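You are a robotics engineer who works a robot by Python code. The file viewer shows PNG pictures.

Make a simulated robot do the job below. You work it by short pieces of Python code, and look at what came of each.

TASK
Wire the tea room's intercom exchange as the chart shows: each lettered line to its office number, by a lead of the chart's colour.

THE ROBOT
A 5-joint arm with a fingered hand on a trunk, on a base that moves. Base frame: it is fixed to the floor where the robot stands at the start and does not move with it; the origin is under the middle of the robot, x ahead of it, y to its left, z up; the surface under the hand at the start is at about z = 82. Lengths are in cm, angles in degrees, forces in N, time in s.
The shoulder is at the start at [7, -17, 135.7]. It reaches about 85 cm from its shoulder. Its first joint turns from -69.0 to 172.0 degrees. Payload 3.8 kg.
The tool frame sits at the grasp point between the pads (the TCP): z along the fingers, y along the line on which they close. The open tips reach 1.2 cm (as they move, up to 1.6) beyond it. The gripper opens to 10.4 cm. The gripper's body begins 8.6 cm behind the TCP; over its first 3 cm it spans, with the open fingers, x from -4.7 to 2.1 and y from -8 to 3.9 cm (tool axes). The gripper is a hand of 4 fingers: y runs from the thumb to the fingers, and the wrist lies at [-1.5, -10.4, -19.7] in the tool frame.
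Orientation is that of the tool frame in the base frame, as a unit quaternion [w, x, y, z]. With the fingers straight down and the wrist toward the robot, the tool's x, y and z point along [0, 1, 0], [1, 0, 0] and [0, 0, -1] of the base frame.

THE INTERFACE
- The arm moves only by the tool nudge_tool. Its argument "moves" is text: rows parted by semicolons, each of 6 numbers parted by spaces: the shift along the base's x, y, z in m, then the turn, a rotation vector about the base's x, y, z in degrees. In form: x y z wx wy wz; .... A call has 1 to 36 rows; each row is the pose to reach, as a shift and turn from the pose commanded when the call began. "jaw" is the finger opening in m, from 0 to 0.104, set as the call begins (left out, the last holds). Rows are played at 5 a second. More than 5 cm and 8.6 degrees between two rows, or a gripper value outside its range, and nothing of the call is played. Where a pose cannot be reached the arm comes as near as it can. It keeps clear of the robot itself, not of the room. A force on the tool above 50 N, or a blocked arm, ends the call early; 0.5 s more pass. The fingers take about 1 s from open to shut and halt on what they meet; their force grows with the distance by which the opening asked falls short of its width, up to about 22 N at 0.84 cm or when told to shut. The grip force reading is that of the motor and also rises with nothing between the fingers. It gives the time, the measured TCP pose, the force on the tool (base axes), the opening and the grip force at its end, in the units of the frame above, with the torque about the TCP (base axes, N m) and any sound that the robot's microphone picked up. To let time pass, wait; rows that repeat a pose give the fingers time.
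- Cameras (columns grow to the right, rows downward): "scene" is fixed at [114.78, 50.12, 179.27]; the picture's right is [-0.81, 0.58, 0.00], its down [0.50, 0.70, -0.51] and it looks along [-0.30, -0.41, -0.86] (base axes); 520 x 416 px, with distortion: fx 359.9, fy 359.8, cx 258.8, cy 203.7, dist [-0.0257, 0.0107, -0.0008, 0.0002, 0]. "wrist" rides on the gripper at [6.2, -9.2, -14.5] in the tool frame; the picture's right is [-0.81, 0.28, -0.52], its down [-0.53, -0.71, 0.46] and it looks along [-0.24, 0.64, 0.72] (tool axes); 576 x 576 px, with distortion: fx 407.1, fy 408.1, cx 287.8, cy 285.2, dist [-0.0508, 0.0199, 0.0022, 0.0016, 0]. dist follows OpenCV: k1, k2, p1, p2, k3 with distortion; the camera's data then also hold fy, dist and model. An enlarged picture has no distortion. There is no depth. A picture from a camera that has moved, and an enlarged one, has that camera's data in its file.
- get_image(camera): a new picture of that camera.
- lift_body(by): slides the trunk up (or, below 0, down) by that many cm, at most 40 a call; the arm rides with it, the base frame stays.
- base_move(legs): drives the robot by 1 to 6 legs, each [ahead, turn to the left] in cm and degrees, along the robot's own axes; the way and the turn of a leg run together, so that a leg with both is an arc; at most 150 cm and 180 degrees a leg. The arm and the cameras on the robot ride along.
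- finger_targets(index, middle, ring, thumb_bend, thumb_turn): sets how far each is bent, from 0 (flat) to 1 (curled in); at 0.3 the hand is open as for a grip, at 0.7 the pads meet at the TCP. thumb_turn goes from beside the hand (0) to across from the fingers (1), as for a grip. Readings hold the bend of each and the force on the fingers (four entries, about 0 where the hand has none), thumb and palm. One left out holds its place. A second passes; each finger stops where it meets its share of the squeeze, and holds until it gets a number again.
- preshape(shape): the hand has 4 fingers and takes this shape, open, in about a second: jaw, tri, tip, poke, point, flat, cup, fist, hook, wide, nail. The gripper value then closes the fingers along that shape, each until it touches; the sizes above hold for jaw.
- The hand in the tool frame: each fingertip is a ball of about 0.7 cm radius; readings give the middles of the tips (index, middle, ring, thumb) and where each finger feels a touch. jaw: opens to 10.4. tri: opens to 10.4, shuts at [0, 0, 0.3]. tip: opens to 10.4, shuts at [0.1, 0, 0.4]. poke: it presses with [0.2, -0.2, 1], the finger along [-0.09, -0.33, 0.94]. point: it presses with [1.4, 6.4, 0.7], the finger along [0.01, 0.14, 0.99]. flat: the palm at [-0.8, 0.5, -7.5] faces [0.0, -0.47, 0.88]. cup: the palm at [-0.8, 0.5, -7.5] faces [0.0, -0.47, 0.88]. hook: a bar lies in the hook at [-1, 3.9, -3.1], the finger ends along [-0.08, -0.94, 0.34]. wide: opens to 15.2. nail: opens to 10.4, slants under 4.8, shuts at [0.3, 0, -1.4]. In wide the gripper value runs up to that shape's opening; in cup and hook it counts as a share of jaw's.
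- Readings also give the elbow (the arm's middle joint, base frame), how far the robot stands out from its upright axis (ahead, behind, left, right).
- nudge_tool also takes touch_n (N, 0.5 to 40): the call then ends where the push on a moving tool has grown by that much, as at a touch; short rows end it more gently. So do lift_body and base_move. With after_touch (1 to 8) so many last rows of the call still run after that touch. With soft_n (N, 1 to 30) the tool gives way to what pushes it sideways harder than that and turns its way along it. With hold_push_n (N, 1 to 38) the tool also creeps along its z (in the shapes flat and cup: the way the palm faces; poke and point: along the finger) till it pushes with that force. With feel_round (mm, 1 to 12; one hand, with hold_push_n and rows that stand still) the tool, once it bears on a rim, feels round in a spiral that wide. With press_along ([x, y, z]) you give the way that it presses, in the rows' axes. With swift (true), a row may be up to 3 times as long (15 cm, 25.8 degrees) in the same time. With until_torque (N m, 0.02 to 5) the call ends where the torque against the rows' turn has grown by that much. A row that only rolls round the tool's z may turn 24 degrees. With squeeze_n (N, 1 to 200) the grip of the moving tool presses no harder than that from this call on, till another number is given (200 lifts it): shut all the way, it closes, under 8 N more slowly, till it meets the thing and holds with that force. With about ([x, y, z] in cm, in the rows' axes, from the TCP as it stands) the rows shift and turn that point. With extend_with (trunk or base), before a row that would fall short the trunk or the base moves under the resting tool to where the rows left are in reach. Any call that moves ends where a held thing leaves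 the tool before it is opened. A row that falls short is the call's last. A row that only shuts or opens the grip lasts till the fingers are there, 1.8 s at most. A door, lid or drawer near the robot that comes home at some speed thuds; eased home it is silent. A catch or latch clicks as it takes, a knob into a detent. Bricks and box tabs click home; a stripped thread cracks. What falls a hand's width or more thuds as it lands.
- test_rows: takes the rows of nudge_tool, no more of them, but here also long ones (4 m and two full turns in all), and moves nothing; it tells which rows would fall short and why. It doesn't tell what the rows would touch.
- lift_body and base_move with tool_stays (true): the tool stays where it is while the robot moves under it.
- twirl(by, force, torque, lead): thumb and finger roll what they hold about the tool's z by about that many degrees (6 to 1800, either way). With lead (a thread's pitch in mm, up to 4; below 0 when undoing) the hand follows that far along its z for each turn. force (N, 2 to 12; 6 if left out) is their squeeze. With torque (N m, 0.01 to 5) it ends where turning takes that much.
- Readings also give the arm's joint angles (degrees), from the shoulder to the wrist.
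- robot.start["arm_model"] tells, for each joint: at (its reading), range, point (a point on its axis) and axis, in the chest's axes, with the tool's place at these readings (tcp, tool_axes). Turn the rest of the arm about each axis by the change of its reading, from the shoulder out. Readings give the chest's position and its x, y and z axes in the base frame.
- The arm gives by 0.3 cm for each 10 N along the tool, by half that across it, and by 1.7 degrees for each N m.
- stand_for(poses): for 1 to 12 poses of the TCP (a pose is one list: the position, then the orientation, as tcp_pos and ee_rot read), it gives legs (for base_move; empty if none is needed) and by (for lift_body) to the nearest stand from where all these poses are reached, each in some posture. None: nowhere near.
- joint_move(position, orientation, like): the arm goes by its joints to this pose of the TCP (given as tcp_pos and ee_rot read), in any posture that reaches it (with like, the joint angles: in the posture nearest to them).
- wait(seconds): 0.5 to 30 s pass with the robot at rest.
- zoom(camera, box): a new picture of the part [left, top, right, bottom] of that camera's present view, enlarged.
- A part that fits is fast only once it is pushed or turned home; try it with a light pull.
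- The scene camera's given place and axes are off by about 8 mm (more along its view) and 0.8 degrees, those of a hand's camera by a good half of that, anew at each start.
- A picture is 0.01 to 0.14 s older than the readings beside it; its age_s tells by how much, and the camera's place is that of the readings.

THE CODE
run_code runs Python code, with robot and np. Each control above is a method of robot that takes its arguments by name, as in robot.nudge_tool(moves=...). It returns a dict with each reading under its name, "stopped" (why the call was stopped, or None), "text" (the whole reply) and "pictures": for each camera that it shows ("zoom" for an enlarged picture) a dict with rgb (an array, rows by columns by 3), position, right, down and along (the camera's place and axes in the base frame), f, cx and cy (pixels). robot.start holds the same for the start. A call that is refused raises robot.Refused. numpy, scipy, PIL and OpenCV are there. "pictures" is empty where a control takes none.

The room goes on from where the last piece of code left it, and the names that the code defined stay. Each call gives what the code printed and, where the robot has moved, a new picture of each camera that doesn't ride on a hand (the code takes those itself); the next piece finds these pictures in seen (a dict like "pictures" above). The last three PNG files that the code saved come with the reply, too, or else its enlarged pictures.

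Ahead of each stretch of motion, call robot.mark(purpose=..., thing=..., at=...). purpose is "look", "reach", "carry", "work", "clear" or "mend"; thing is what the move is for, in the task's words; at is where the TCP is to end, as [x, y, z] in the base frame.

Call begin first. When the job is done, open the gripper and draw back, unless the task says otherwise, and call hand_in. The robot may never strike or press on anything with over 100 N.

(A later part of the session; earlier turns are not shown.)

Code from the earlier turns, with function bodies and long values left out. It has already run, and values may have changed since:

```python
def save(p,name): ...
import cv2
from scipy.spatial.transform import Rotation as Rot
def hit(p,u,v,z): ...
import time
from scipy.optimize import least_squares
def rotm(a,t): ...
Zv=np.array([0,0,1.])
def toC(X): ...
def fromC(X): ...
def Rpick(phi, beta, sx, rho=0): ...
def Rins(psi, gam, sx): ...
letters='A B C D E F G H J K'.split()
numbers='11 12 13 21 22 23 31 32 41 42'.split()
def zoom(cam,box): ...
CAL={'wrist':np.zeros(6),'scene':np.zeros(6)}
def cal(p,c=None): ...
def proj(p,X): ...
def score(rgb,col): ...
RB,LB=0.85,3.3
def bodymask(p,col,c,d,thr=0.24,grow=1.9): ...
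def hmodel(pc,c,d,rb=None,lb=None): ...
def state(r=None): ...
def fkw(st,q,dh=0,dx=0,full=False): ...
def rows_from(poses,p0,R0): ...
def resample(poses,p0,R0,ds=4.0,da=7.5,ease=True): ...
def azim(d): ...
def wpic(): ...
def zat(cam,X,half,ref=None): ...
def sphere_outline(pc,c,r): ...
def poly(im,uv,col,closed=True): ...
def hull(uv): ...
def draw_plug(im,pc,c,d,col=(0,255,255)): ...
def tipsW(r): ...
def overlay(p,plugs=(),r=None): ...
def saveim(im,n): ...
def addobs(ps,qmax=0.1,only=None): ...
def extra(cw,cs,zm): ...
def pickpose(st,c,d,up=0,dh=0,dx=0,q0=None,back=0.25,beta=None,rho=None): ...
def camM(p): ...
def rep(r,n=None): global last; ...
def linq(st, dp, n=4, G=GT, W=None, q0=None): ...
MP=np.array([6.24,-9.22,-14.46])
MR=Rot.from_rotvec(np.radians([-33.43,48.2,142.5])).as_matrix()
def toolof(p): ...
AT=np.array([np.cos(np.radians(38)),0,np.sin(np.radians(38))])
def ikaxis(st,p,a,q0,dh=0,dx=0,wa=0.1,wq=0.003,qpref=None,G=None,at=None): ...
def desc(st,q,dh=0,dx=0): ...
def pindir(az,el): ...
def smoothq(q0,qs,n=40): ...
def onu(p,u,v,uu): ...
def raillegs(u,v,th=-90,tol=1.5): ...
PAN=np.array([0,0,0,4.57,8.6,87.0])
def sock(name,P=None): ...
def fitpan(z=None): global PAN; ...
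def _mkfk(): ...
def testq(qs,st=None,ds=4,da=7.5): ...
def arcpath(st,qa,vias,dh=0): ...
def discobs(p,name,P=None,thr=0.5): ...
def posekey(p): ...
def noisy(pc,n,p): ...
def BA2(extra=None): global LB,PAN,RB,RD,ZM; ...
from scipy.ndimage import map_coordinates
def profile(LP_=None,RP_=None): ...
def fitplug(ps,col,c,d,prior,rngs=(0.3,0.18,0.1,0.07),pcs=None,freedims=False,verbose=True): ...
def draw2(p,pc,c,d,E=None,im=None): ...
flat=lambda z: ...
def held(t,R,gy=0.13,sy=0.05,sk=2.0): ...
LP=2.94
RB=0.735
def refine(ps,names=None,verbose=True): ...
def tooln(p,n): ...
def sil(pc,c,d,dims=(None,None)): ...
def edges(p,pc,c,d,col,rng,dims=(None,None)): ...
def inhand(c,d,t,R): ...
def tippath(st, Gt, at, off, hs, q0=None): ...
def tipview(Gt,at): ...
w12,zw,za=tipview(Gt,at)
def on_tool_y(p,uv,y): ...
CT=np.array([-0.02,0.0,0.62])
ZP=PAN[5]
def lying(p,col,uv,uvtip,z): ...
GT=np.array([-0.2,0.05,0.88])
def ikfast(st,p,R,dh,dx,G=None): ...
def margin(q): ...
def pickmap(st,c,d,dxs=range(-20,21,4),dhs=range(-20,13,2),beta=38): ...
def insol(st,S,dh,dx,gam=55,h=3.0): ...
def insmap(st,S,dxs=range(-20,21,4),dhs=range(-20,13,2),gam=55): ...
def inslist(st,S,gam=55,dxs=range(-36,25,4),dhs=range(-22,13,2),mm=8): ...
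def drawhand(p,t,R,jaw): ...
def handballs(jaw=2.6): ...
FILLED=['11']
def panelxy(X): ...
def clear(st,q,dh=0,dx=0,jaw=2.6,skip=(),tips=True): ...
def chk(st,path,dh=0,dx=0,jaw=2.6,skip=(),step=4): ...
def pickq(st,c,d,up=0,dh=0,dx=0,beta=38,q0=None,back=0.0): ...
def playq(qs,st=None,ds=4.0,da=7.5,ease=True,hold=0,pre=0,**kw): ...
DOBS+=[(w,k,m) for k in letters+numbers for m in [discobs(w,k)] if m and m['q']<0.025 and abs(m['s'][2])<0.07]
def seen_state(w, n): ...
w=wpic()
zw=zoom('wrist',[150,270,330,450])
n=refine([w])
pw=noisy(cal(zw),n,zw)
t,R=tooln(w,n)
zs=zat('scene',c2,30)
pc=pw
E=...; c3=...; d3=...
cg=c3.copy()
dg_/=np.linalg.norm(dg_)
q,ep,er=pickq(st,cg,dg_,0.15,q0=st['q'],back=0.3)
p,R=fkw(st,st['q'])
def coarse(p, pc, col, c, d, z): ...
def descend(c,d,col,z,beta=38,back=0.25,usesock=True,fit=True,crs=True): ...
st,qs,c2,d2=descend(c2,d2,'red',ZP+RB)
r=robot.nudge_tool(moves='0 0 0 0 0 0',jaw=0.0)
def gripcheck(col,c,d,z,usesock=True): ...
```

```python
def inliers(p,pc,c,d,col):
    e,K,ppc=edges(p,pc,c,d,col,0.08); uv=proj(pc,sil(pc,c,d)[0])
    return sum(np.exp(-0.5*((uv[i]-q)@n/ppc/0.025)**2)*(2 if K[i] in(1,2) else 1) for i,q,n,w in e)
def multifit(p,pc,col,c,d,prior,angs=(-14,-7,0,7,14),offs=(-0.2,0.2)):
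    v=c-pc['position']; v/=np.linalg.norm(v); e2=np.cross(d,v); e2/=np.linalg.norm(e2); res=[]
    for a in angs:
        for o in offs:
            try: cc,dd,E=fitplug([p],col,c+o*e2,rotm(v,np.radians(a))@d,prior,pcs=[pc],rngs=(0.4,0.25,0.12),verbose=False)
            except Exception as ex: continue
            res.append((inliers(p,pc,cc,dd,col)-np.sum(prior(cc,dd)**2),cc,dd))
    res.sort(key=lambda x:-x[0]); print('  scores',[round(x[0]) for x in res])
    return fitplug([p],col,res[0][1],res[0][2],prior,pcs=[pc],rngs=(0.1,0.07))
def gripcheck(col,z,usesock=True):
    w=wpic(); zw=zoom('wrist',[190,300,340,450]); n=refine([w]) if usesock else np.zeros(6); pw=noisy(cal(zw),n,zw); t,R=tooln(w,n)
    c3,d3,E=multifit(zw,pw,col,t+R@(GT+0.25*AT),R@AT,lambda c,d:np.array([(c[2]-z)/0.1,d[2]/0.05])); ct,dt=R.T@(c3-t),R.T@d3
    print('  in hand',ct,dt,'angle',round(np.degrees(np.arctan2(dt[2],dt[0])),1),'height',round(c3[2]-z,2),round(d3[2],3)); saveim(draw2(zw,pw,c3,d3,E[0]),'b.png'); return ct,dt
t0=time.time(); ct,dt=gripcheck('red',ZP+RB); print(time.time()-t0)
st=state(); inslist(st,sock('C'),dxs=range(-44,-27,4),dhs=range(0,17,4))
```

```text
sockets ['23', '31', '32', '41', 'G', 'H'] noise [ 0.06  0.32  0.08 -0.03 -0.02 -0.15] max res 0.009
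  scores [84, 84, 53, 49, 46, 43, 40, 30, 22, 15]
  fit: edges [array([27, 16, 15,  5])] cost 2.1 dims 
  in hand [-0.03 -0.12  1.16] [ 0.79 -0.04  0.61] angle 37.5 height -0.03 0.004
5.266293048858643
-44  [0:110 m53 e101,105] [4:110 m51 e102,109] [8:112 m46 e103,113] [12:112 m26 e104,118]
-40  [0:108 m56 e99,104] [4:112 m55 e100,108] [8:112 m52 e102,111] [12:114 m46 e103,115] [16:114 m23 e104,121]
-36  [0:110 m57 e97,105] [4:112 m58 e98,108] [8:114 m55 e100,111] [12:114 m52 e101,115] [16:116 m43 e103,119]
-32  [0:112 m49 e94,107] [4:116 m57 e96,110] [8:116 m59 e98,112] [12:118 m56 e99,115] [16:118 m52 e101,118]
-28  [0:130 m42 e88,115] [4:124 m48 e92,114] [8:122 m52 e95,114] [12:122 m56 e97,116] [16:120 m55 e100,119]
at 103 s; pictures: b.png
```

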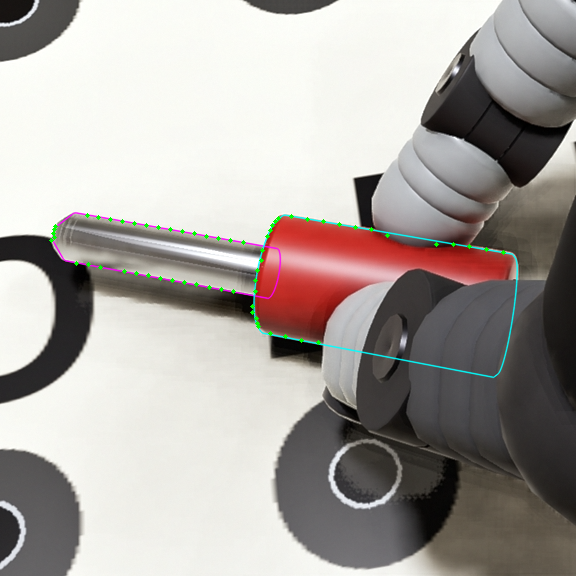

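```python
robot.mark(purpose='carry',thing='red lead, second plug to line C',at=(sock('C')+Zv*5).round(1).tolist())
st=state(); r=playq(linq(st,[0,0,1.5],2),ds=0.8,squeeze_n=11); print(r['fingertips'])
if r['grip_force']>5 and not r['stopped']:
    r=robot.lift_body(by=11); rep(r)
    r=robot.base_move(legs=[[-30,0]]); rep(r); print(r['fingertips'])
w=wpic(); save(w,'w.png'); zb=zoom('scene',[250,240,470,416]); save(zb,'b.png')
```

```text
[2] t=103.7 stop=stopped in row 2: the held thing left the tool; the commanded pose is now the measured one tcpC=[79.59 48.28 89.87] F=[0.2, -0.3, -0.7] M=[0.02, -0.02, 0.03] w=0.0 g=10.5 q=[-32.6  59.6 112.8 -88.  165.4] base=[134.8  79.8 -89.9 131.4]
   ['finger forces: [0.0, 0.1, 0.0, 0.0, 0.0, 0.0]', 'stopped in row 2: the held thing left the tool; the commanded pose is now the measured one']
   miss [-0.04  0.03 -0.21] [-0.09 -0.09 -0.06]
[[0.23, 0.39, 0.41], [-0.93, -0.42, -4.69], [-2.53, -0.72, -5.62], [-0.05, -0.85, 0.39]]
at 104 s; pictures: scene, w.png, b.png
```

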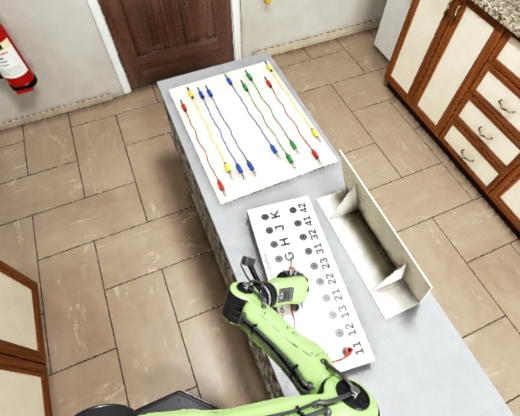

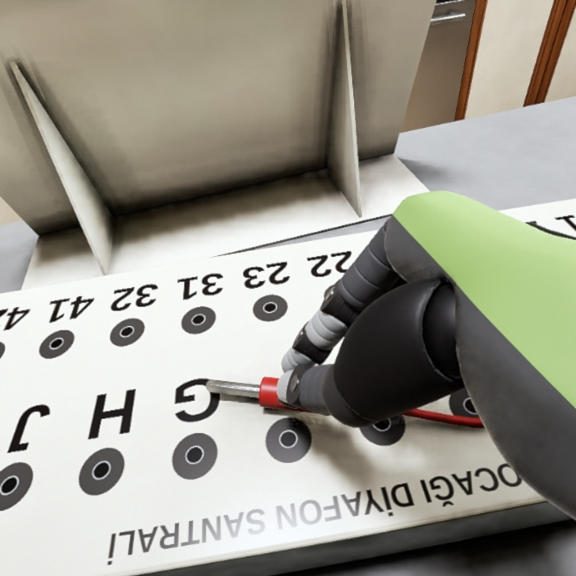

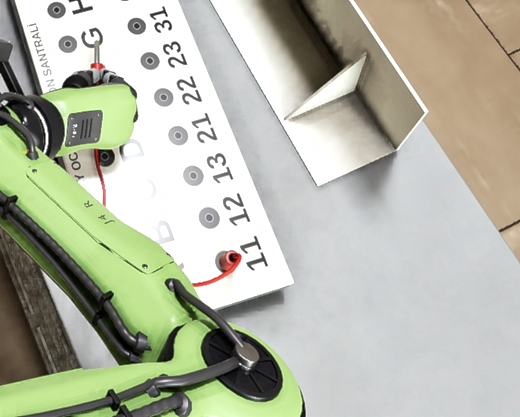

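```python
def pickq(st,c,d,up=0,dh=0,dx=0,beta=38,q0=None,back=0.0,rho=-2.5):
    if q0 is None:
        o=ikfast(st,c+Zv*up,Rpick(azim(d),beta,1),dh,dx); q0=o[0][0]
    return pickpose(st,c,d,up,dh,dx,q0,back=back,beta=beta,rho=rho)
def descend(c,d,col,z,beta=38,back=0.2,usesock=True,fit=True,scene=False):
    w=wpic(); n=refine([w]) if usesock else np.zeros(6)
    if fit:
        zw=zat('wrist',c+d*1.2,80,w); pw=noisy(cal(zw),n,zw)
        c3,d3,E=multifit(zw,pw,col,c,d,flat(z),angs=(-10,0,10),offs=(-0.3,0,0.3)); print('  plug moved by',toC(c3-c),round(azim(d3)-azim(d),1),'now',toC(c3),round(azim(toC(d3)),1))
        saveim(draw2(zw,pw,c3,d3,E[0]),'a.png'); cnt=np.bincount([E[0][1][i] for i,_,_,_ in E[0][0]],minlength=4)
        assert np.linalg.norm(c3-c)<1.2 and cnt[0]>=18; c,d=c3,d3
    st=seen_state(w,n); p,R=fkw(st,st['q']); h=(p+R@GT)[2]-c[2]; qs=[]
    for up in ((h*0.5,0.25,-0.45) if h>0.6 else (0.0,-0.45)):
        q,ep,er=pickq(st,c,d,up,q0=st['q'],beta=beta,back=back); qs.append(q)
    print('  from',round(h,2),desc(st,q)[:60],er,clear(st,q,tips=False))
    return st,qs,c,d
def playdown(st,qs,**kw):
    # quick to 0.25 cm over the grip height, then short rows to the touch
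    p0,R0=fkw(st,st['q']); P=[fkw(st,q) for q in qs]
    rs=resample(P[:-1],p0,R0,0.5,3,False); rs+=resample(P[-1:],*P[-2],0.09,3,False)
    r=robot.nudge_tool(moves=rows_from(rs,p0,R0),touch_n=4.0,**kw); rep(r,len(rs)); return r
robot.mark(purpose='mend',thing='red lead, second plug: grip it lower',at=fromC([79.5,48.4,88.3]).round(1).tolist())
st,qs,c2,d2=descend(c2,d2,'red',ZP+RB)
```

```text
sockets ['23', '31', '32', '41', 'G', 'H'] noise [-0.05  0.35 -0.02 -0.01 -0.04 -0.11] max res 0.005
  scores [89, 50, 44, 43, 40, 38, 26, 19, 19]
  fit: edges [array([28, 17, 15,  5])] cost 1.7 dims 
  plug moved by [ 0.26 -0.23  0.  ] 6.6 now [79.43 47.78 87.7 ] -114.8
  from 1.38 q=[-37.  62. 111. -77. 167.] tcp=[79.7 48.3 88.1] pin=[-0.42 [-0.62  0.15  0.32] ('panel', 0.4, 13)
at 104 s; pictures: a.png
```

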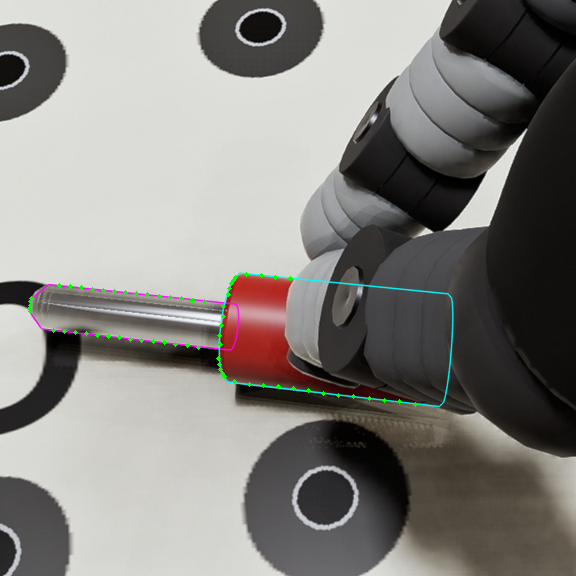

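```python
r=playdown(st,[st['q']]+qs,jaw=0.025,squeeze_n=8); print(r['fingertips'])
r=robot.nudge_tool(moves='0 0 0 0 0 0',jaw=0.0); rep(r); print(r['fingertips'])
ct,dt=gripcheck('red',ZP+RB); print('depth',(ct-GT)@np.array([-dt[2],0,dt[0]]))
```

```text
[12] t=106.9 stop=stopped in row 12: the force on the tool changed by as much as was asked; the commanded pose now lies on the row's line, as far along as the tool got tcpC=[79.72 47.98 88.34] F=[-0.6, -1.0, 2.5] M=[0.01, 0.05, 0.01] w=2.32 g=0.1 q=[-38.   62.8 111.2 -77.1 167.9] base=[134.8  79.8 -89.8 131.4]
   ['finger forces: [2.9, 0.1, 0.1, 0.1, 0.1, 0.0]', 'touch: [[-0.5, 1.97, 1.27], -, -, -]', "stopped in row 12: the force on the tool changed by as much as was asked; the commanded pose now lies on the row's line, as far along as the tool got"]
[[-0.07, 1.93, 0.45], [-0.93, -0.42, -4.69], [-2.51, -0.71, -5.5], [-0.02, -2.09, 0.26]]
[None] t=108.2 stop=None tcpC=[79.8  48.01 88.22] F=[0.3, 0.8, 1.4] M=[-0.02, 0.03, -0.04] w=0.84 g=3.2 q=[-37.9  62.6 111.2 -77.1 167.7] base=[134.8  79.8 -89.9 131.4]
   ['mean force: [-0.53, 0.51, 2.13]', 'finger forces: [7.8, 0.1, 0.0, 0.0, 6.7, 0.1]', 'touch: [[0.03, 0.61, 0.6], -, -, [0.0, -0.84, 0.39]]']
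[[0.09, 1.02, 0.42], [-0.87, -0.44, -5.2], [-2.47, -0.64, -6.02], [0.04, -1.49, 0.34]]
  sockets ['23', '31', '32', '41', 'G', 'H'] noise [-0.04  0.37  0.16 -0.04  0.01 -0.03] max res 0.006
  scores [91, 91, 52, 40, 38, 36, 36, 36, 34, 25]
  fit: edges [array([28, 18, 15,  5])] cost 1.9 dims 
  in hand [ 0.11 -0.24  0.87] [ 0.78 -0.03  0.62] angle 38.3 height -0.01 0.002
depth -0.20397562920089737
at 108 s; pictures: scene, b.png
```

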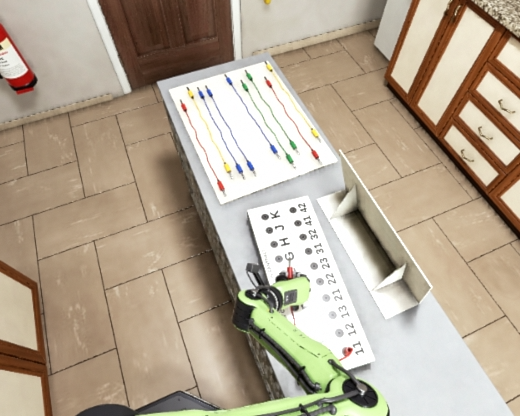

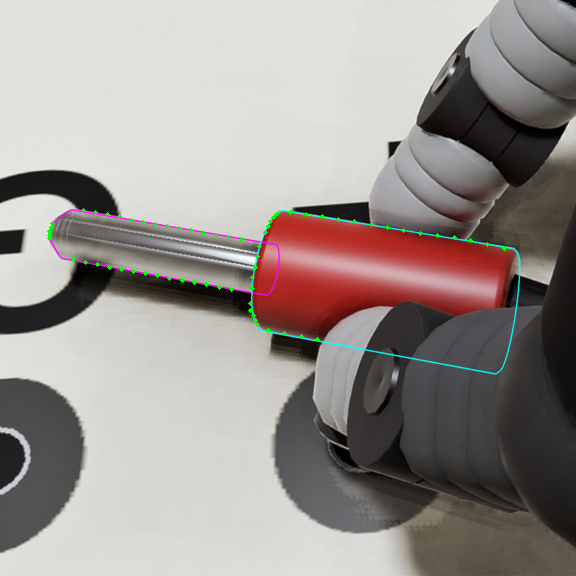

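```python
robot.mark(purpose='carry',thing='red lead, second plug to line C',at=(sock('C')+Zv*5).round(1).tolist())
r=robot.lift_body(by=12); rep(r); print(r['fingertips'])
def holding(r): return not r['stopped'] and r['finger forces'][0]>2 and r['finger forces'][4]>2
if holding(r):
    r=robot.base_move(legs=[[-30,0]]); rep(r); print(r['fingertips'])
w=wpic(); save(w,'w.png'); zb=zoom('scene',[250,240,470,416]); save(zb,'b.png')
```

```text
[None] t=110.1 stop=None tcpC=[ 79.69  48.01 100.15] F=[-0.2, -1.1, -0.2] M=[0.01, 0.02, 0.02] w=0.88 g=3.4 q=[-38.1  62.9 111.4 -77.2 168.1] base=[134.7  79.7 -89.9 143.2]
   ['finger forces: [3.9, 0.0, 0.0, 0.1, 3.9, 0.0]', 'touch: [[-0.02, 0.59, 0.51], -, -, [0.04, -0.77, 0.38]]']
[[0.07, 1.11, 0.55], [-0.86, -0.43, -5.44], [-2.55, -0.54, -6.24], [0.04, -1.49, 0.34]]
[None] t=112.8 stop=None tcpC=[ 79.61  77.45 100.13] F=[-0.6, 0.3, -0.7] M=[0.0, 0.02, -0.01] w=0.88 g=3.8 q=[-38.2  63.  111.4 -77.2 168.2] base=[134.9 109.2 -90.  143.2]
   ['finger forces: [3.8, 0.0, 0.0, 0.0, 4.1, 0.0]', 'touch: [[-0.02, 0.6, 0.52], -, -, [0.01, -0.78, 0.33]]']
[[0.07, 1.11, 0.55], [-0.86, -0.43, -5.44], [-2.55, -0.54, -6.24], [0.04, -1.49, 0.34]]
at 113 s; pictures: scene, w.png, b.png
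```

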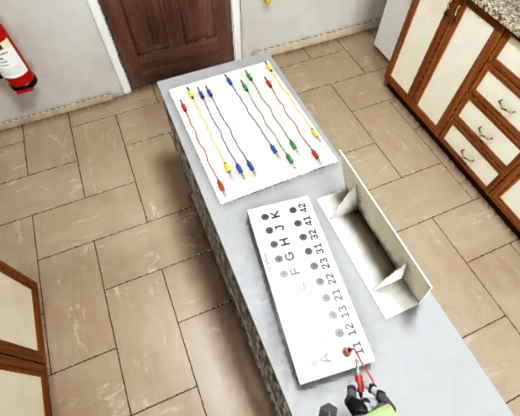

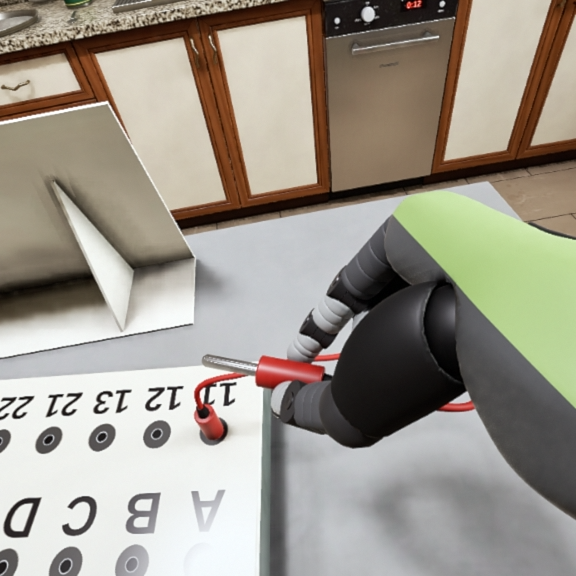

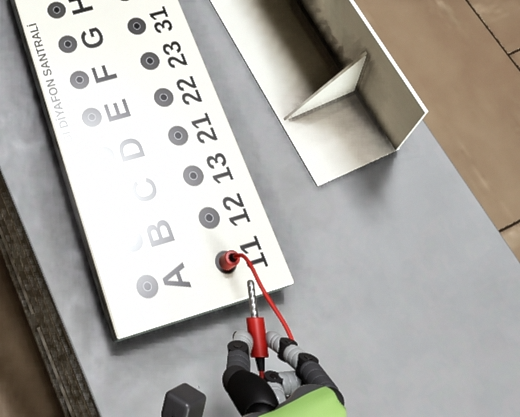

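```python
def heldfit(col,ct,dt,usesock=True,tip=None,sy=0.15,sk=4,box=(180,290,320,430),name='a.png'):
    w=wpic(); zw=zoom('wrist',box); n=refine([w]) if usesock else np.zeros(6); pw=noisy(cal(zw),n,zw); t,R=tooln(w,n)
    if tip: zw['tip']=tip
    c,d,E=multifit(zw,pw,col,t+R@ct,R@dt,held(t,R,gy=ct[1],sy=sy,sk=sk),angs=(-12,-6,0,6,12),offs=(-0.1,0.1))
    ct,dt=R.T@(c-t),R.T@d; print('  in hand',ct,dt,'angle',round(np.degrees(np.arctan2(dt[2],dt[0])),1)); saveim(draw2(zw,pw,c,d,E[0]),name)
    return dict(w=w,n=n,c=c,d=d,ct=ct,dt=dt,tip=c+d*(LB/2+LP),Gt=ct+dt*(LB/2+LP),zw=zw,pw=pw)
H=heldfit('red',ct,dt)
st=state()
def insq(st,S,H,h,q0=None,dh=0,dx=0,psi=None):
    if q0 is None:
        gam=90-np.degrees(np.arctan2(H['dt'][2],H['dt'][0])); q0=ikfast(st,S+Zv*(h+4.4),Rins(azim(st['Rc'][:,0])+psi,gam,1),dh,dx)[0][0]
    return ikaxis(st,S+Zv*h,-Zv,q0,dh,dx,wa=0.1,wq=0.0005,G=H['Gt'],at=H['dt'])
qa,ep,ea=insq(st,sock('C'),H,1.5,psi=118); print(desc(st,qa),ep,ea)
qb,ep,ea=insq(st,sock('C'),H,-2,qa); print(desc(st,qb),ep,ea,clear(st,qb,jaw=1.4))
path=smoothq(st['q'],[qa])
for q in path[3::4]: print('   ',desc(st,q),clear(st,q,jaw=1.4))
```

```text
sockets ['12', '13', '21'] noise [-0.09  0.28 -0.02  0.03  0.03 -0.14] max res 0.008
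  scores [87, 86, 64, 63, 47, 46, 45, 43, 43, 37]
  fit: edges [array([23, 17, 15,  5])] cost 1.5 dims 
  in hand [ 0.07 -0.21  0.97] [ 0.8  -0.04  0.6 ] angle 36.6
q=[ -9.  39.  79. -13. -20.] tcp=[83.6 60.5 93.5] pin=[-0.   -0.05 -1.  ] y=[ 0.49 -0.87  0.04] wrist=[ 91.  77. 106.] elbow=[ 97. 103. 117.] cam=[92. 76. 97.] [ 0. -0.  0.] 0.0002461505084931897
q=[ -5.  35.  70.  -7. -24.] tcp=[83.6 60.5 90. ] pin=[-0.   -0.05 -1.  ] y=[ 0.49 -0.87  0.04] wrist=[ 91.  77. 103.] elbow=[ 98. 102. 115.] cam=[92. 76. 93.] [0. 0. 0.] 0.0005011571307047215 ('panel', 1.7, 6)
    q=[-35.  61. 108. -71. 149.] tcp=[80.7 76.1 98.3] pin=[-0.2  -0.97 -0.14] y=[-0.98  0.2   0.03] wrist=[ 94.  85. 114.] elbow=[ 88. 109. 128.] cam=[ 91.  76. 114.] ('11', 8.1, 0)
    q=[-32.  58. 105. -64. 131.] tcp=[81.5 74.8 96.6] pin=[ 0.03 -0.96 -0.27] y=[-1.   -0.05  0.08] wrist=[ 93.  84. 113.] elbow=[ 89. 109. 126.] cam=[ 92.  75. 112.] ('11', 6.5, 0)
    q=[-29.  56. 102. -58. 112.] tcp=[82.1 73.5 95.3] pin=[ 0.23 -0.89 -0.39] y=[-0.95 -0.3   0.12] wrist=[ 92.  83. 113.] elbow=[ 90. 109. 125.] cam=[ 93.  75. 110.] ('11', 5.4, 0)
    q=[-26.  53.  98. -51.  93.] tcp=[82.6 72.2 94.2] pin=[ 0.4  -0.76 -0.51] y=[-0.83 -0.54  0.15] wrist=[ 92.  83. 112.] elbow=[ 91. 109. 124.] cam=[ 95.  75. 108.] ('11', 5.0, 0)
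    q=[-24.  51.  95. -45.  74.] tcp=[83.  70.8 93.3] pin=[ 0.51 -0.6  -0.62] y=[-0.65 -0.74  0.18] wrist=[ 91.  82. 111.] elbow=[ 92. 108. 122.] cam=[ 96.  75. 106.] ('panel', 4.4, 6)
    q=[-21.  49.  92. -39.  55.] tcp=[83.1 69.2 92.7] pin=[ 0.54 -0.43 -0.72] y=[-0.43 -0.88  0.2 ] wrist=[ 91.  81. 110.] elbow=[ 92. 107. 121.] cam=[ 96.  76. 104.] ('panel', 3.8, 6)
    q=[-18.  46.  89. -32.  37.] tcp=[83.1 67.4 92.3] pin=[ 0.5  -0.27 -0.83] y=[-0.18 -0.96  0.2 ] wrist=[ 91.  80. 109.] elbow=[ 93. 106. 120.] cam=[ 96.  77. 102.] ('panel', 3.5, 6)
    q=[-15.  44.  85. -26.  18.] tcp=[83.2 65.4 92.3] pin=[ 0.38 -0.14 -0.91] y=[ 0.07 -0.98  0.18] wrist=[ 91.  79. 108.] elbow=[ 94. 106. 119.] cam=[ 95.  77. 100.] ('panel', 3.6, 6)
    q=[-12.  42.  82. -19.  -1.] tcp=[83.3 63.  92.7] pin=[ 0.21 -0.06 -0.98] y=[ 0.3  -0.95  0.13] wrist=[ 91.  78. 107.] elbow=[ 95. 104. 118.] cam=[94. 77. 98.] ('panel', 4.2, 6)
    q=[ -9.  39.  79. -13. -20.] tcp=[83.6 60.5 93.5] pin=[-0.   -0.05 -1.  ] y=[ 0.49 -0.87  0.04] wrist=[ 91.  77. 106.] elbow=[ 97. 103. 117.] cam=[92. 76. 97.] ('panel', 5.2, 6)
at 113 s; pictures: a.png
```

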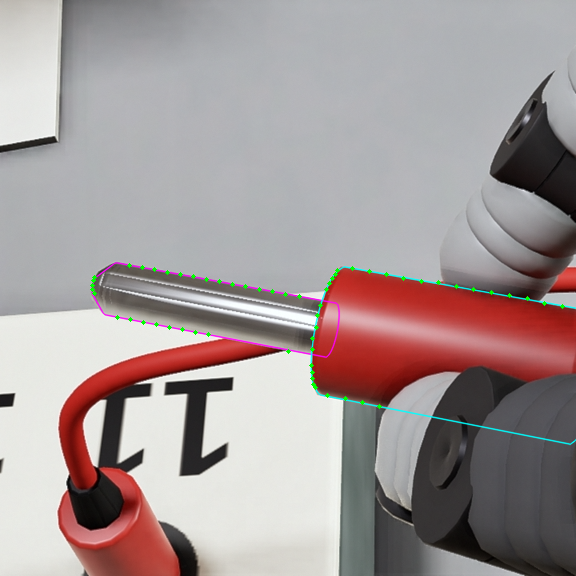

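```python
def raisepath(st,q0,q1,ups,dh=0,dx=0):
    # joint line from q0 to q1 with the tool lifted at some fractions of the way
    qs=[]
    for a,up in ups:
        qp=q0+(q1-q0)*a; p,R=fkw(st,qp,dh,dx)
        q,ep,ea=ikaxis(st,p+(Zv*up if np.isscalar(up) else fromC(up)),-Zv,qp,dh,dx,wa=0,wq=np.array([.01,.01,.01,.02,.3]),qpref=qp,G=np.zeros(3)); qs.append(q)
    return smoothq(q0,qs+[q1])
def tipz(st,path,H): return np.array([(lambda p,R:(p+R@H['Gt'])[2]-ZP)(*fkw(st,q)) for q in path[3::4]]).round(1)
path=raisepath(st,st['q'],qa,[(0.35,3.5),(0.7,3.5)]); print(tipz(st,path,H))
r=playq(path,da=7.5,jaw=0.0,squeeze_n=9); print(r['fingertips'])
H=heldfit('red',H['ct'],H['dt']); print('tip - socket',toC(H['tip']-sock('C')),toC(H['d'])); save(H['w'],'w.png')
zb=zoom('scene',[270,290,410,402]); save(zb,'b.png')
```

```text
[10.7  9.2  8.2  7.4  6.3  5.   4.   3.2  2.3  1.5]
[23] t=117.9 stop=None tcpC=[83.58 60.59 93.65] F=[-0.2, 0.1, -0.5] M=[-0.04, -0.04, 0.0] w=0.87 g=4.0 q=[ -8.9  39.1  79.1 -13.  -19.5] base=[134.8 109.3 -90.  143.2]
   ['finger forces: [4.1, 0.0, 0.0, 0.1, 4.1, 0.1]', 'touch: [[0.0, 0.64, 0.5], -, -, [0.03, -0.9, 0.4]]']
   miss [-0.01  0.05  0.12] [-0.21 -0.3  -0.06]
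[[0.07, 1.11, 0.55], [-0.85, -0.36, -5.46], [-2.55, -0.54, -6.24], [0.14, -1.41, 0.29]]
  sockets ['13', '21', '22', '23', 'B', 'C', 'D', 'E', 'F', 'G', 'H', 'J'] noise [-0.03  0.16  0.24 -0.32  0.02  0.12] max res 0.02
  scores [91, 91, 91, 91, 91, 71, 38, 38, 32, 29]
  fit: edges [array([28, 17, 15,  5])] cost 1.4 dims 
  in hand [ 0.03 -0.2   1.09] [ 0.79 -0.03  0.61] angle 37.8
tip - socket [-0.03 -0.08  1.51] [-0.01 -0.03 -1.  ]
at 119 s; pictures: scene, a.png, w.png, b.png
```

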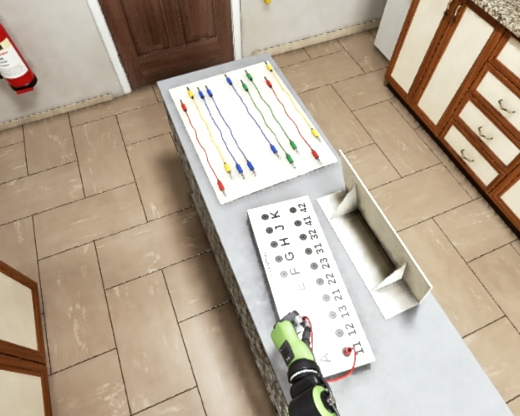

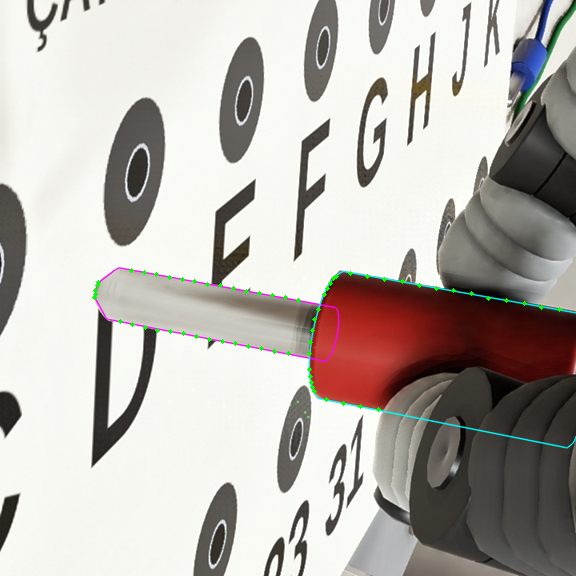

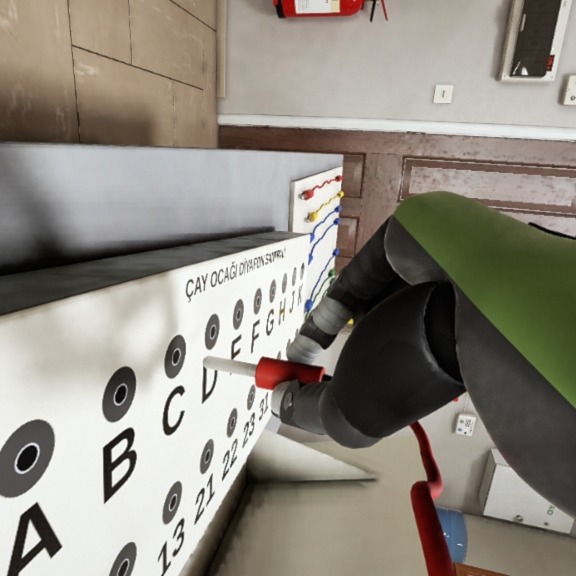

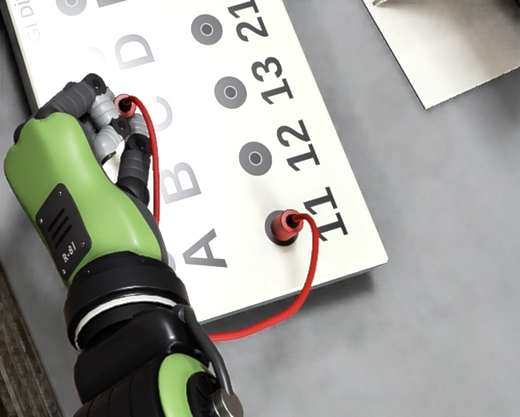

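```python
def adddiscs(p):
    o=[(p,k,m) for k in letters+numbers if k not in FILLED for m in [discobs(p,k)] if m and m['q']<0.025 and abs(m['s'][2])<0.07]
    DOBS.extend(o); return [k for _,k,_ in o]
print(adddiscs(H['w']),adddiscs(w),adddiscs(w12))
def tool2cam(X,c):
    M=MR@Rot.from_rotvec(np.radians(c[3:])).as_matrix(); return M.T@(X-(MP+MR@c[:3]))
def cam2tool(X,c):
    M=MR@Rot.from_rotvec(np.radians(c[3:])).as_matrix(); return M@X+MP+MR@c[:3]
old=CAL['wrist'].copy()
BA2()
conv=lambda X:cam2tool(tool2cam(X,old),CAL['wrist'])
print(GT,conv(GT),CT,conv(CT))
GT,CT=conv(GT),conv(CT); ZP=PAN[5]
H=heldfit('red',conv(H['ct']),H['dt']); print('tip - socket',toC(H['tip']-sock('C')),toC(H['d']))
zs=zat('scene',H['c'],30); saveim(cv2.resize(draw2(zs,cal(zs),H['c'],H['d'])[120:290,160:360],None,fx=3,fy=3,interpolation=cv2.INTER_CUBIC),'a.png')
```

```text
['B', 'C', 'D', 'E', 'F', 'G', 'H', 'J', '13', '21', '22', '23'] ['12', '13', '21'] ['A', 'B', '13', '21']
wrist [-0.42 -0.4  -0.39  0.04 -0.46 -0.17] [0.05 0.05 0.06 0.06 0.06 0.05] 
scene [ 0.83  1.03  1.35  0.42 -0.05 -0.18] [0.19 0.16 0.14 0.07 0.09 0.06] 
panel [75.66 70.19  7.21  4.47  8.45 86.93] [0.06 0.05 0.04 0.01 0.02 0.07] 
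zm 83.31509264717987 0.08071257918815306 cost 158.16944204815576 490
[[-0.05  0.06 -0.04  0.01  0.03  0.04]
 [-0.   -0.   -0.   -0.    0.   -0.  ]
 [-0.02 -0.02 -0.01 -0.    0.01 -0.01]
 [-0.01 -0.02  0.   -0.   -0.   -0.  ]
 [-0.01 -0.01  0.   -0.   -0.   -0.  ]
 [ 0.04 -0.05 -0.01 -0.01 -0.    0.01]
 [-0.04  0.14 -0.01  0.02  0.   -0.02]
 [-0.05  0.13 -0.02  0.04  0.01 -0.03]
 [ 0.01  0.03 -0.03  0.01 -0.02 -0.01]
 [ 0.    0.03 -0.01  0.01 -0.01 -0.02]
 [ 0.08 -0.06 -0.06 -0.    0.    0.01]
 [-0.05 -0.11 -0.05 -0.01  0.01 -0.  ]
 [-0.06  0.06  0.16 -0.05  0.03  0.01]]
[-0.2   0.05  0.88] [-0.22  0.1   0.8 ] [-0.02  0.    0.62] [-0.04  0.05  0.54]
  sockets ['13', '21', '22', '23', 'B', 'C', 'D', 'E', 'F', 'G', 'H', 'J'] noise [-0.06  0.1   0.14 -0.23  0.01  0.08] max res 0.024
  scores [91, 91, 91, 91, 91, 41, 41, 35, 33, 28]
  fit: edges [array([28, 17, 15,  5])] cost 1.5 dims 
  in hand [ 0.01 -0.14  1.02] [ 0.79 -0.03  0.61] angle 37.8
tip - socket [-0.03 -0.07  1.51] [-0.   -0.03 -1.  ]
at 119 s; pictures: a.png
```

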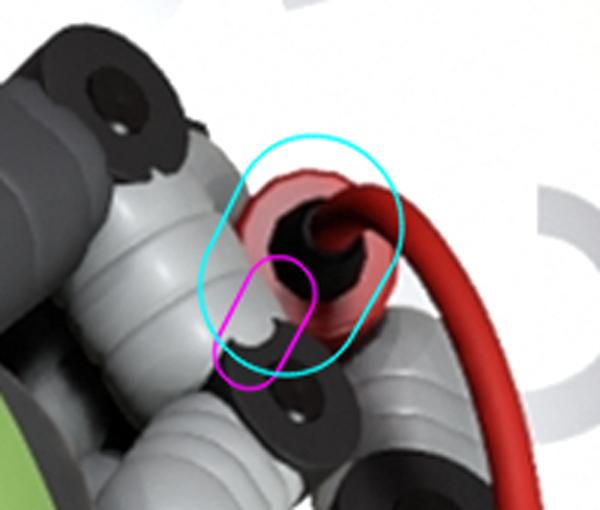

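```python
def jointfit(H,col,S,zs=None,name='b.png',sy=0.3,sk=5):
    zs=zs or zat('scene',H['c'],30); zs['nopin']=True; t,R=tooln(H['w'],H['n']); v=H['c']-H['pw']['position']; v/=np.linalg.norm(v); res=[]
    pr=held(t,R,gy=H['ct'][1],sy=sy,sk=sk)
    for o in (-0.35,0,0.35):
        c,d,E=fitplug([H['zw'],zs],col,H['c']+o*v,H['d'],pr,pcs=[H['pw'],cal(zs)],rngs=(0.2,0.12,0.08),verbose=False)
        res.append((inliers(H['zw'],H['pw'],c,d,col),inliers(zs,cal(zs),c,d,col),c,d,E))
        print('   ',o,round(res[-1][0]),round(res[-1][1]),toC(c+d*(LB/2+LP)-S),toC(d),R.T@(c-t))
    _,_,c,d,E=max(res,key=lambda x:x[0]+x[1])
    u,v_=proj(cal(zs),c)[0].astype(int); im=draw2(zs,cal(zs),c,d,E[1])[max(v_-80,0):v_+80,max(u-90,0):u+90]
    saveim(cv2.resize(im,None,fx=2.5,fy=2.5,interpolation=cv2.INTER_CUBIC),name)
    H2=dict(H); H2.update(c=c,d=d,ct=R.T@(c-t),dt=R.T@d,tip=c+d*(LB/2+LP)); H2['Gt']=H2['ct']+H2['dt']*(LB/2+LP); return H2
H2=jointfit(H,'red',sock('C'),zs)
for names in (['B','C','D','13','21'],['B','C','D','E','13','21','22']):
    zq=zoom('wrist',[70,290,330,550]); n=refine([zq],names); t,R=tooln(zq,n); print(toC(t+R@H['Gt']-sock('C')))
```

```text
-0.35 89 50 [0.06 0.08 1.59] [-0.01 -0.05 -1.  ] [ 0.08 -0.27  0.79]
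    0 89 49 [0.06 0.08 1.59] [-0.01 -0.05 -1.  ] [ 0.08 -0.27  0.79]
    0.35 90 3 [-0.16 -0.27  1.41] [ 0.01 -0.   -1.  ] [-0.09  0.03  1.33]
  sockets ['13', '21', 'B', 'C', 'D'] noise [-0.05  0.09  0.13 -0.11 -0.    0.09] max res 0.011
[-0.02 -0.07  1.5 ]
  sockets ['13', '21', '22', 'B', 'C', 'D', 'E'] noise [-0.05  0.1   0.13 -0.16 -0.    0.09] max res 0.008
[-0.02 -0.07  1.5 ]
at 119 s; pictures: b.png
```

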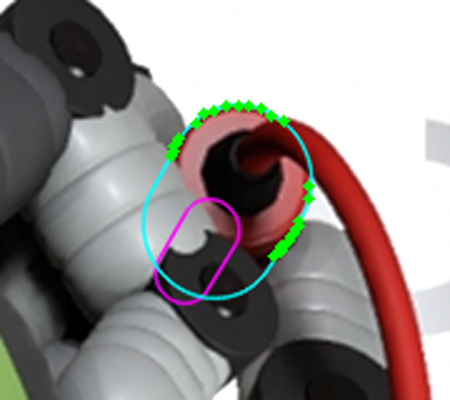

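```python
def axispath(st,S,G,at,hs,q0=None):
    q=st['q'] if q0 is None else q0; out=[]; worst=0
    for h in hs:
        q,ep,ea=ikaxis(st,S+Zv*h,-Zv,q,wa=0.1,wq=0.0005,G=G,at=at); out.append(q); worst=max(worst,ea,np.abs(ep).max()*10)
    print('  path',np.round(out[0]),np.round(out[-1]),'err',round(worst,2),'margin',round(min(margin(x) for x in out))); assert worst<2.5
    return out
def slidein(name,H,depth=-1.8,touch=3.0):
    st=seen_state(H['w'],H['n']); S=sock(name); h0=H['tip'][2]-S[2]
    qs=axispath(st,S,H['Gt'],H['dt'],[max(0.45,h0*0.4),0.25,-0.3,-0.8,-1.3,depth])
    p0,R0=fkw(st,st['q']); P=[fkw(st,q) for q in qs]
    rs=resample(P[:2],p0,R0,0.4,3,False); rs+=resample(P[2:3],*P[1],0.19,3,False); rs+=resample(P[3:],*P[2],0.3,3,False)
    r=robot.nudge_tool(moves=rows_from(rs,p0,R0),touch_n=touch); rep(r,len(rs)); print(r['fingertips'])
    return seat(name,H['col'])
def seat(name,col,box=(190,290,340,440),fn='a.png',h0=1.15):
    # how far the plug's face is from the panel, and where the pinch is
    w=wpic(); n=refine([w]); zw=zoom('wrist',box); pw=noisy(cal(zw),n,zw); t,R=tooln(w,n); S=sock(name); zw['notip']=True
    sc=[]
    hs=np.arange(-0.2,3.3,0.04); m=score(cv2.GaussianBlur(zw['rgb'],(0,0),1),col)
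    v=S-pw['position']; v[2]=0; v/=np.linalg.norm(v); e2=np.cross(Zv,v)
    prof=np.mean([map_coordinates(m,proj(pw,S+np.outer(hs,Zv)+RB*(-v*np.cos(a)+e2*np.sin(a)))[:,::-1].T,order=1,mode='nearest') for a in (-0.5,-0.25,0,0.25,0.5)],0)
    on=prof>0.5*np.percentile(prof,85); k=[i for i in range(len(hs)-12) if on[i:i+12].all()]; gap=hs[k[0]]-0.02 if k else np.nan
    print('  gap',round(gap,2),'pinch - socket',toC(t+R@CT-S))
    saveim(draw2(zw,pw,S+Zv*(LB/2+(gap if k else 0)),-Zv),fn)
    return dict(w=w,n=n,gap=gap)
H2['col']='red'
robot.mark(purpose='work',thing='red lead, second plug into line C',at=(sock('C')+Zv*3.5).round(1).tolist())
Sx=slidein('C',H2)
```

```text
path [ -6.  37.  78. -18. -20.] [ -4.  35.  72. -14. -23.] err 0.0 margin 58
[13] t=121.8 stop=stopped in row 12: the force on the tool changed by as much as was asked; the commanded pose now lies on the row's line, as far along as the tool got tcpC=[83.39 60.21 90.84] F=[0.6, 0.7, 0.0] M=[-0.01, -0.05, -0.02] w=0.92 g=5.2 q=[ -4.5  35.3  73.3 -15.1 -22.3] base=[134.8 109.3 -90.  143.2]
   ['finger forces: [5.5, 0.0, 0.1, 0.1, 5.9, 0.0]', 'touch: [[-0.06, 0.47, 0.48], -, -, [0.09, -0.9, 0.4]]', "stopped in row 12: the force on the tool changed by as much as was asked; the commanded pose now lies on the row's line, as far along as the tool got"]
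[[0.13, 1.01, 0.34], [-0.94, -0.24, -5.63], [-2.46, -0.47, -6.39], [0.14, -1.41, 0.29]]
  sockets ['13', '21', 'A', 'B', 'D', 'E', 'F', 'G', 'H'] noise [-0.11  0.08  0.07 -0.19  0.05  0.08] max res 0.014
  gap 1.9 pinch - socket [ 0.15 -0.29  3.6 ]
at 122 s; pictures: scene, a.png
```

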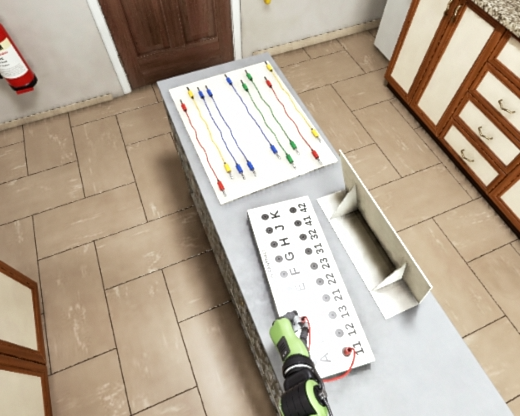

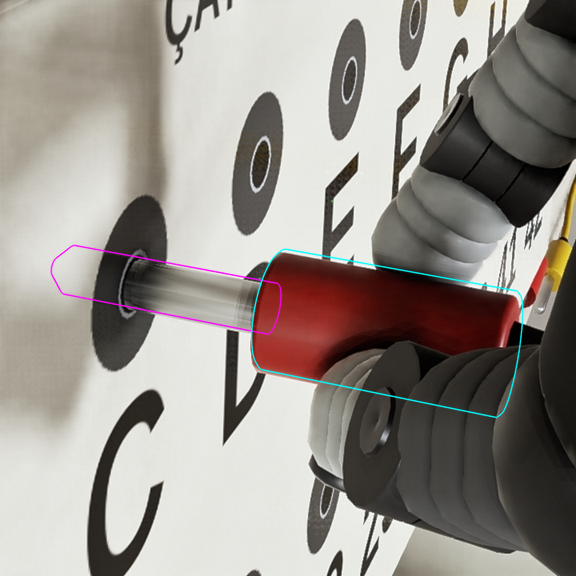

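```python
def pushon(name,H,Sx,dz,touch=7):
    st=seen_state(Sx['w'],Sx['n']); p,R=fkw(st,st['q']); P=p+R@H['Gt']; S=sock(name); S2=np.r_[(P[:2]+S[:2])/2,P[2]]
    qs=axispath(st,S2,H['Gt'],H['dt'],[-dz/2,-dz]); r=playq(qs,st,ds=0.18,da=3,ease=False,touch_n=touch); print(r['fingertips']); return seat(name,H['col'])
Sx=pushon('C',H2,Sx,0.95)
```

```text
path [ -4.  35.  72. -14. -23.] [ -4.  34.  71. -13. -23.] err 0.0 margin 57
[6] t=123.5 stop=None tcpC=[83.41 60.25 90.16] F=[1.4, 0.5, 4.8] M=[0.01, 0.02, -0.01] w=0.8 g=9.5 q=[ -3.9  34.5  71.3 -13.4 -23.2] base=[134.9 109.3 -90.  143.2]
   ['finger forces: [8.8, 0.1, 0.0, 0.1, 9.7, 0.1]', 'touch: [[0.06, 0.47, 0.53], -, -, [-0.1, -0.91, 0.36]]']
   miss [-0.08 -0.    0.27] [ 0.2   0.22 -0.12]
[[0.13, 0.83, 0.43], [-0.9, -0.13, -5.83], [-2.53, -0.33, -6.59], [-0.05, -1.36, 0.28]]
  sockets ['13', '21', 'A', 'B', 'D', 'E', 'F', 'G'] noise [ 0.    0.14 -0.12 -0.16 -0.02  0.05] max res 0.012
  gap 1.34 pinch - socket [ 0.25 -0.26  2.91]
at 124 s; pictures: scene, a.png
```

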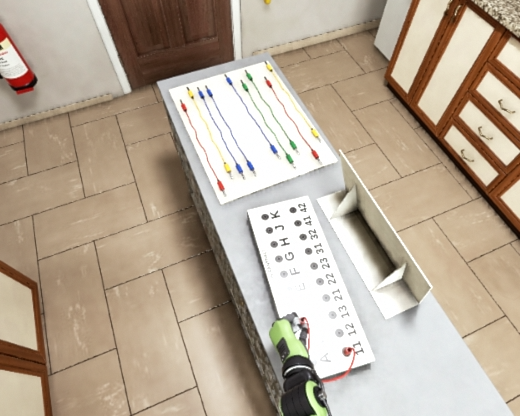

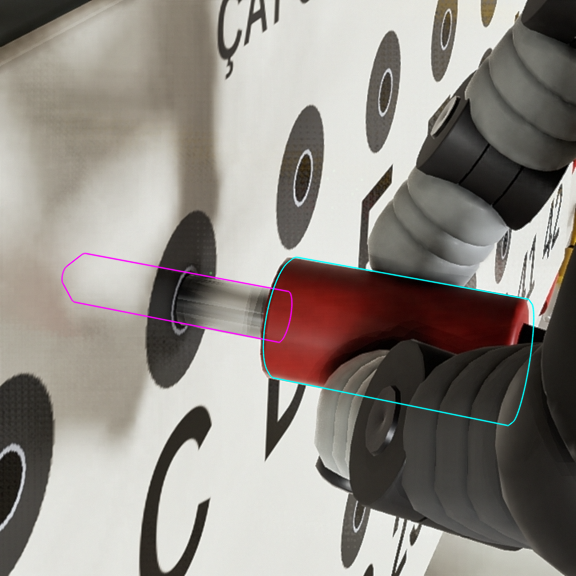

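```python
def regrip(name,H,Sx,sag=0.0):
    st=seen_state(Sx['w'],Sx['n']); S=sock(name); p,R=fkw(st,st['q']); at=R.T@(-Zv); h0=(p+R@CT-S)[2]; h1=Sx['gap']+LB+0.95+sag
    qs=axispath(st,S,CT,at,[(h0+h1)/2,h1]); r=playq(qs,st,ds=0.9,da=4,ease=False,pre=2,jaw=0.019)
    S2=seat(name,H['col'],box=(150,270,350,470)); S2['at']=at; return S2
Sx=regrip('C',H2,Sx,0.25)
```

```text
path [ -5.  36.  75. -16. -21.] [ -6.  38.  78. -18. -20.] err 0.0 margin 59
[5] t=126.3 stop=None tcpC=[83.09 60.36 92.61] F=[-0.5, 1.1, 0.9] M=[-0.02, -0.03, 0.01] w=1.75 g=0.1 q=[ -6.3  37.5  77.3 -17.4 -19.9] base=[134.8 109.2 -90.  143.1]
   ['finger forces: [0.0, 0.1, 0.0, 0.1, 0.0, 0.1]']
   miss [-0.2  -0.14 -0.14] [0.16 0.17 0.03]
  sockets ['13', '21', '22', 'A', 'B', 'D', 'E', 'F', 'G', 'H', 'J', 'K'] noise [-0.05  0.1  -0.02 -0.23 -0.02  0.09] max res 0.025
  gap 1.3 pinch - socket [-0.12  0.01  5.19]
at 126 s; pictures: scene, a.png
```

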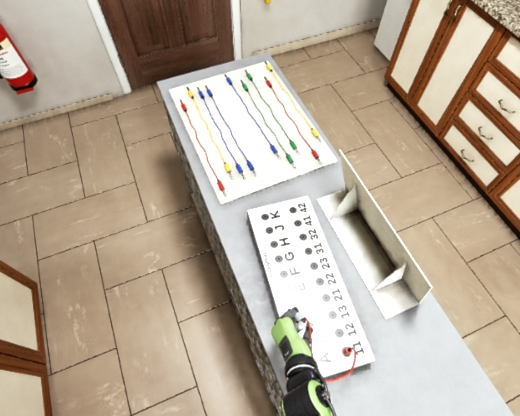

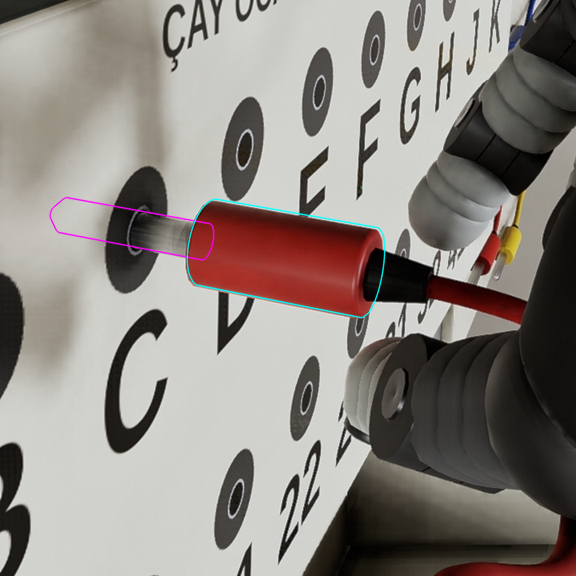

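```python
def press(name,H,Sx,low=3.05):
    st=seen_state(Sx['w'],Sx['n']); S=sock(name); p,R=fkw(st,st['q']); at=R.T@(-Zv); h0=(p+R@CT-S)[2]
    r=robot.nudge_tool(moves='0 0 0 0 0 0',jaw=0.0,squeeze_n=8); rep(r); print(r['fingertips'])
    assert min(r['finger forces'][0],r['finger forces'][4])>1.5
    qs=axispath(st,S,CT,at,np.linspace(h0,low,5)[1:]); r=playq(qs,st,ds=0.22,da=3,ease=False,touch_n=22); print(r['fingertips'])
    S2=seat(name,H['col'],box=(170,280,350,460)); S2['snap']='snap' in r['text']; S2['F']=r['contact_force'][2]; return S2
def tug(name,H,Sx):
    st=state(); p,R=fkw(st,st['q']); up=max(Sx['F'],0)*0.04+0.55
    qs=axispath(st,p+R@CT,CT,R.T@(-Zv),[up/2,up]); r=playq(qs,st,ds=0.35,da=3,ease=False,hold=2)
    return seat(name,H['col'],box=(170,280,350,460),fn='b.png')
Sx=press('C',H2,Sx)
if Sx['snap'] and Sx['gap']<0.15: Sx=tug('C',H2,Sx)
```

```text
[None] t=128.0 stop=None tcpC=[83.12 60.32 92.58] F=[0.3, 0.1, 0.1] M=[-0.02, -0.02, 0.02] w=0.0 g=7.9 q=[ -6.3  37.4  77.2 -17.4 -20. ] base=[134.8 109.2 -90.  143.1]
   ['mean force: [0.16, -0.33, 0.31]', 'finger forces: [8.3, 0.1, 0.1, 0.0, 7.5, 0.0]', 'touch: [[0.2, 0.33, 0.51], -, -, [0.14, -0.32, 0.4]]']
[[0.06, 0.76, 0.45], [-0.74, -0.34, -5.27], [-2.51, -0.65, -6.12], [0.05, -0.91, 0.33]]
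  path [ -6.  37.  76. -16. -21.] [ -5.  35.  72. -13. -23.] err 0.0 margin 58
[10] t=130.4 stop=None tcpC=[83.36 60.39 91.03] F=[0.3, -0.8, 9.7] M=[-0.08, 0.04, 0.01] w=0.0 g=8.0 q=[ -4.6  35.5  72.8 -13.9 -22.2] base=[135.  109.5 -90.  143.1]
   ['finger forces: [12.1, 0.0, 0.0, 0.0, 9.4, 0.0]', 'touch: [[0.24, 0.4, 0.57], -, -, [-0.42, -0.44, 0.44]]']
   miss [ 0.07 -0.12  0.75] [-0.14  0.35 -0.21]
[[0.03, 0.72, 0.38], [-0.79, -0.26, -5.9], [-2.65, -0.46, -6.58], [-0.38, -0.91, 0.32]]
  sockets ['13', '22', 'A', 'B', 'D', 'E', 'F', 'G', 'H', 'K'] noise [-0.08  0.09 -0.05 -0.24 -0.04  0.05] max res 0.016
  gap 0.3 pinch - socket [ 0.17 -0.18  3.7 ]
at 131 s; pictures: scene, a.png
```

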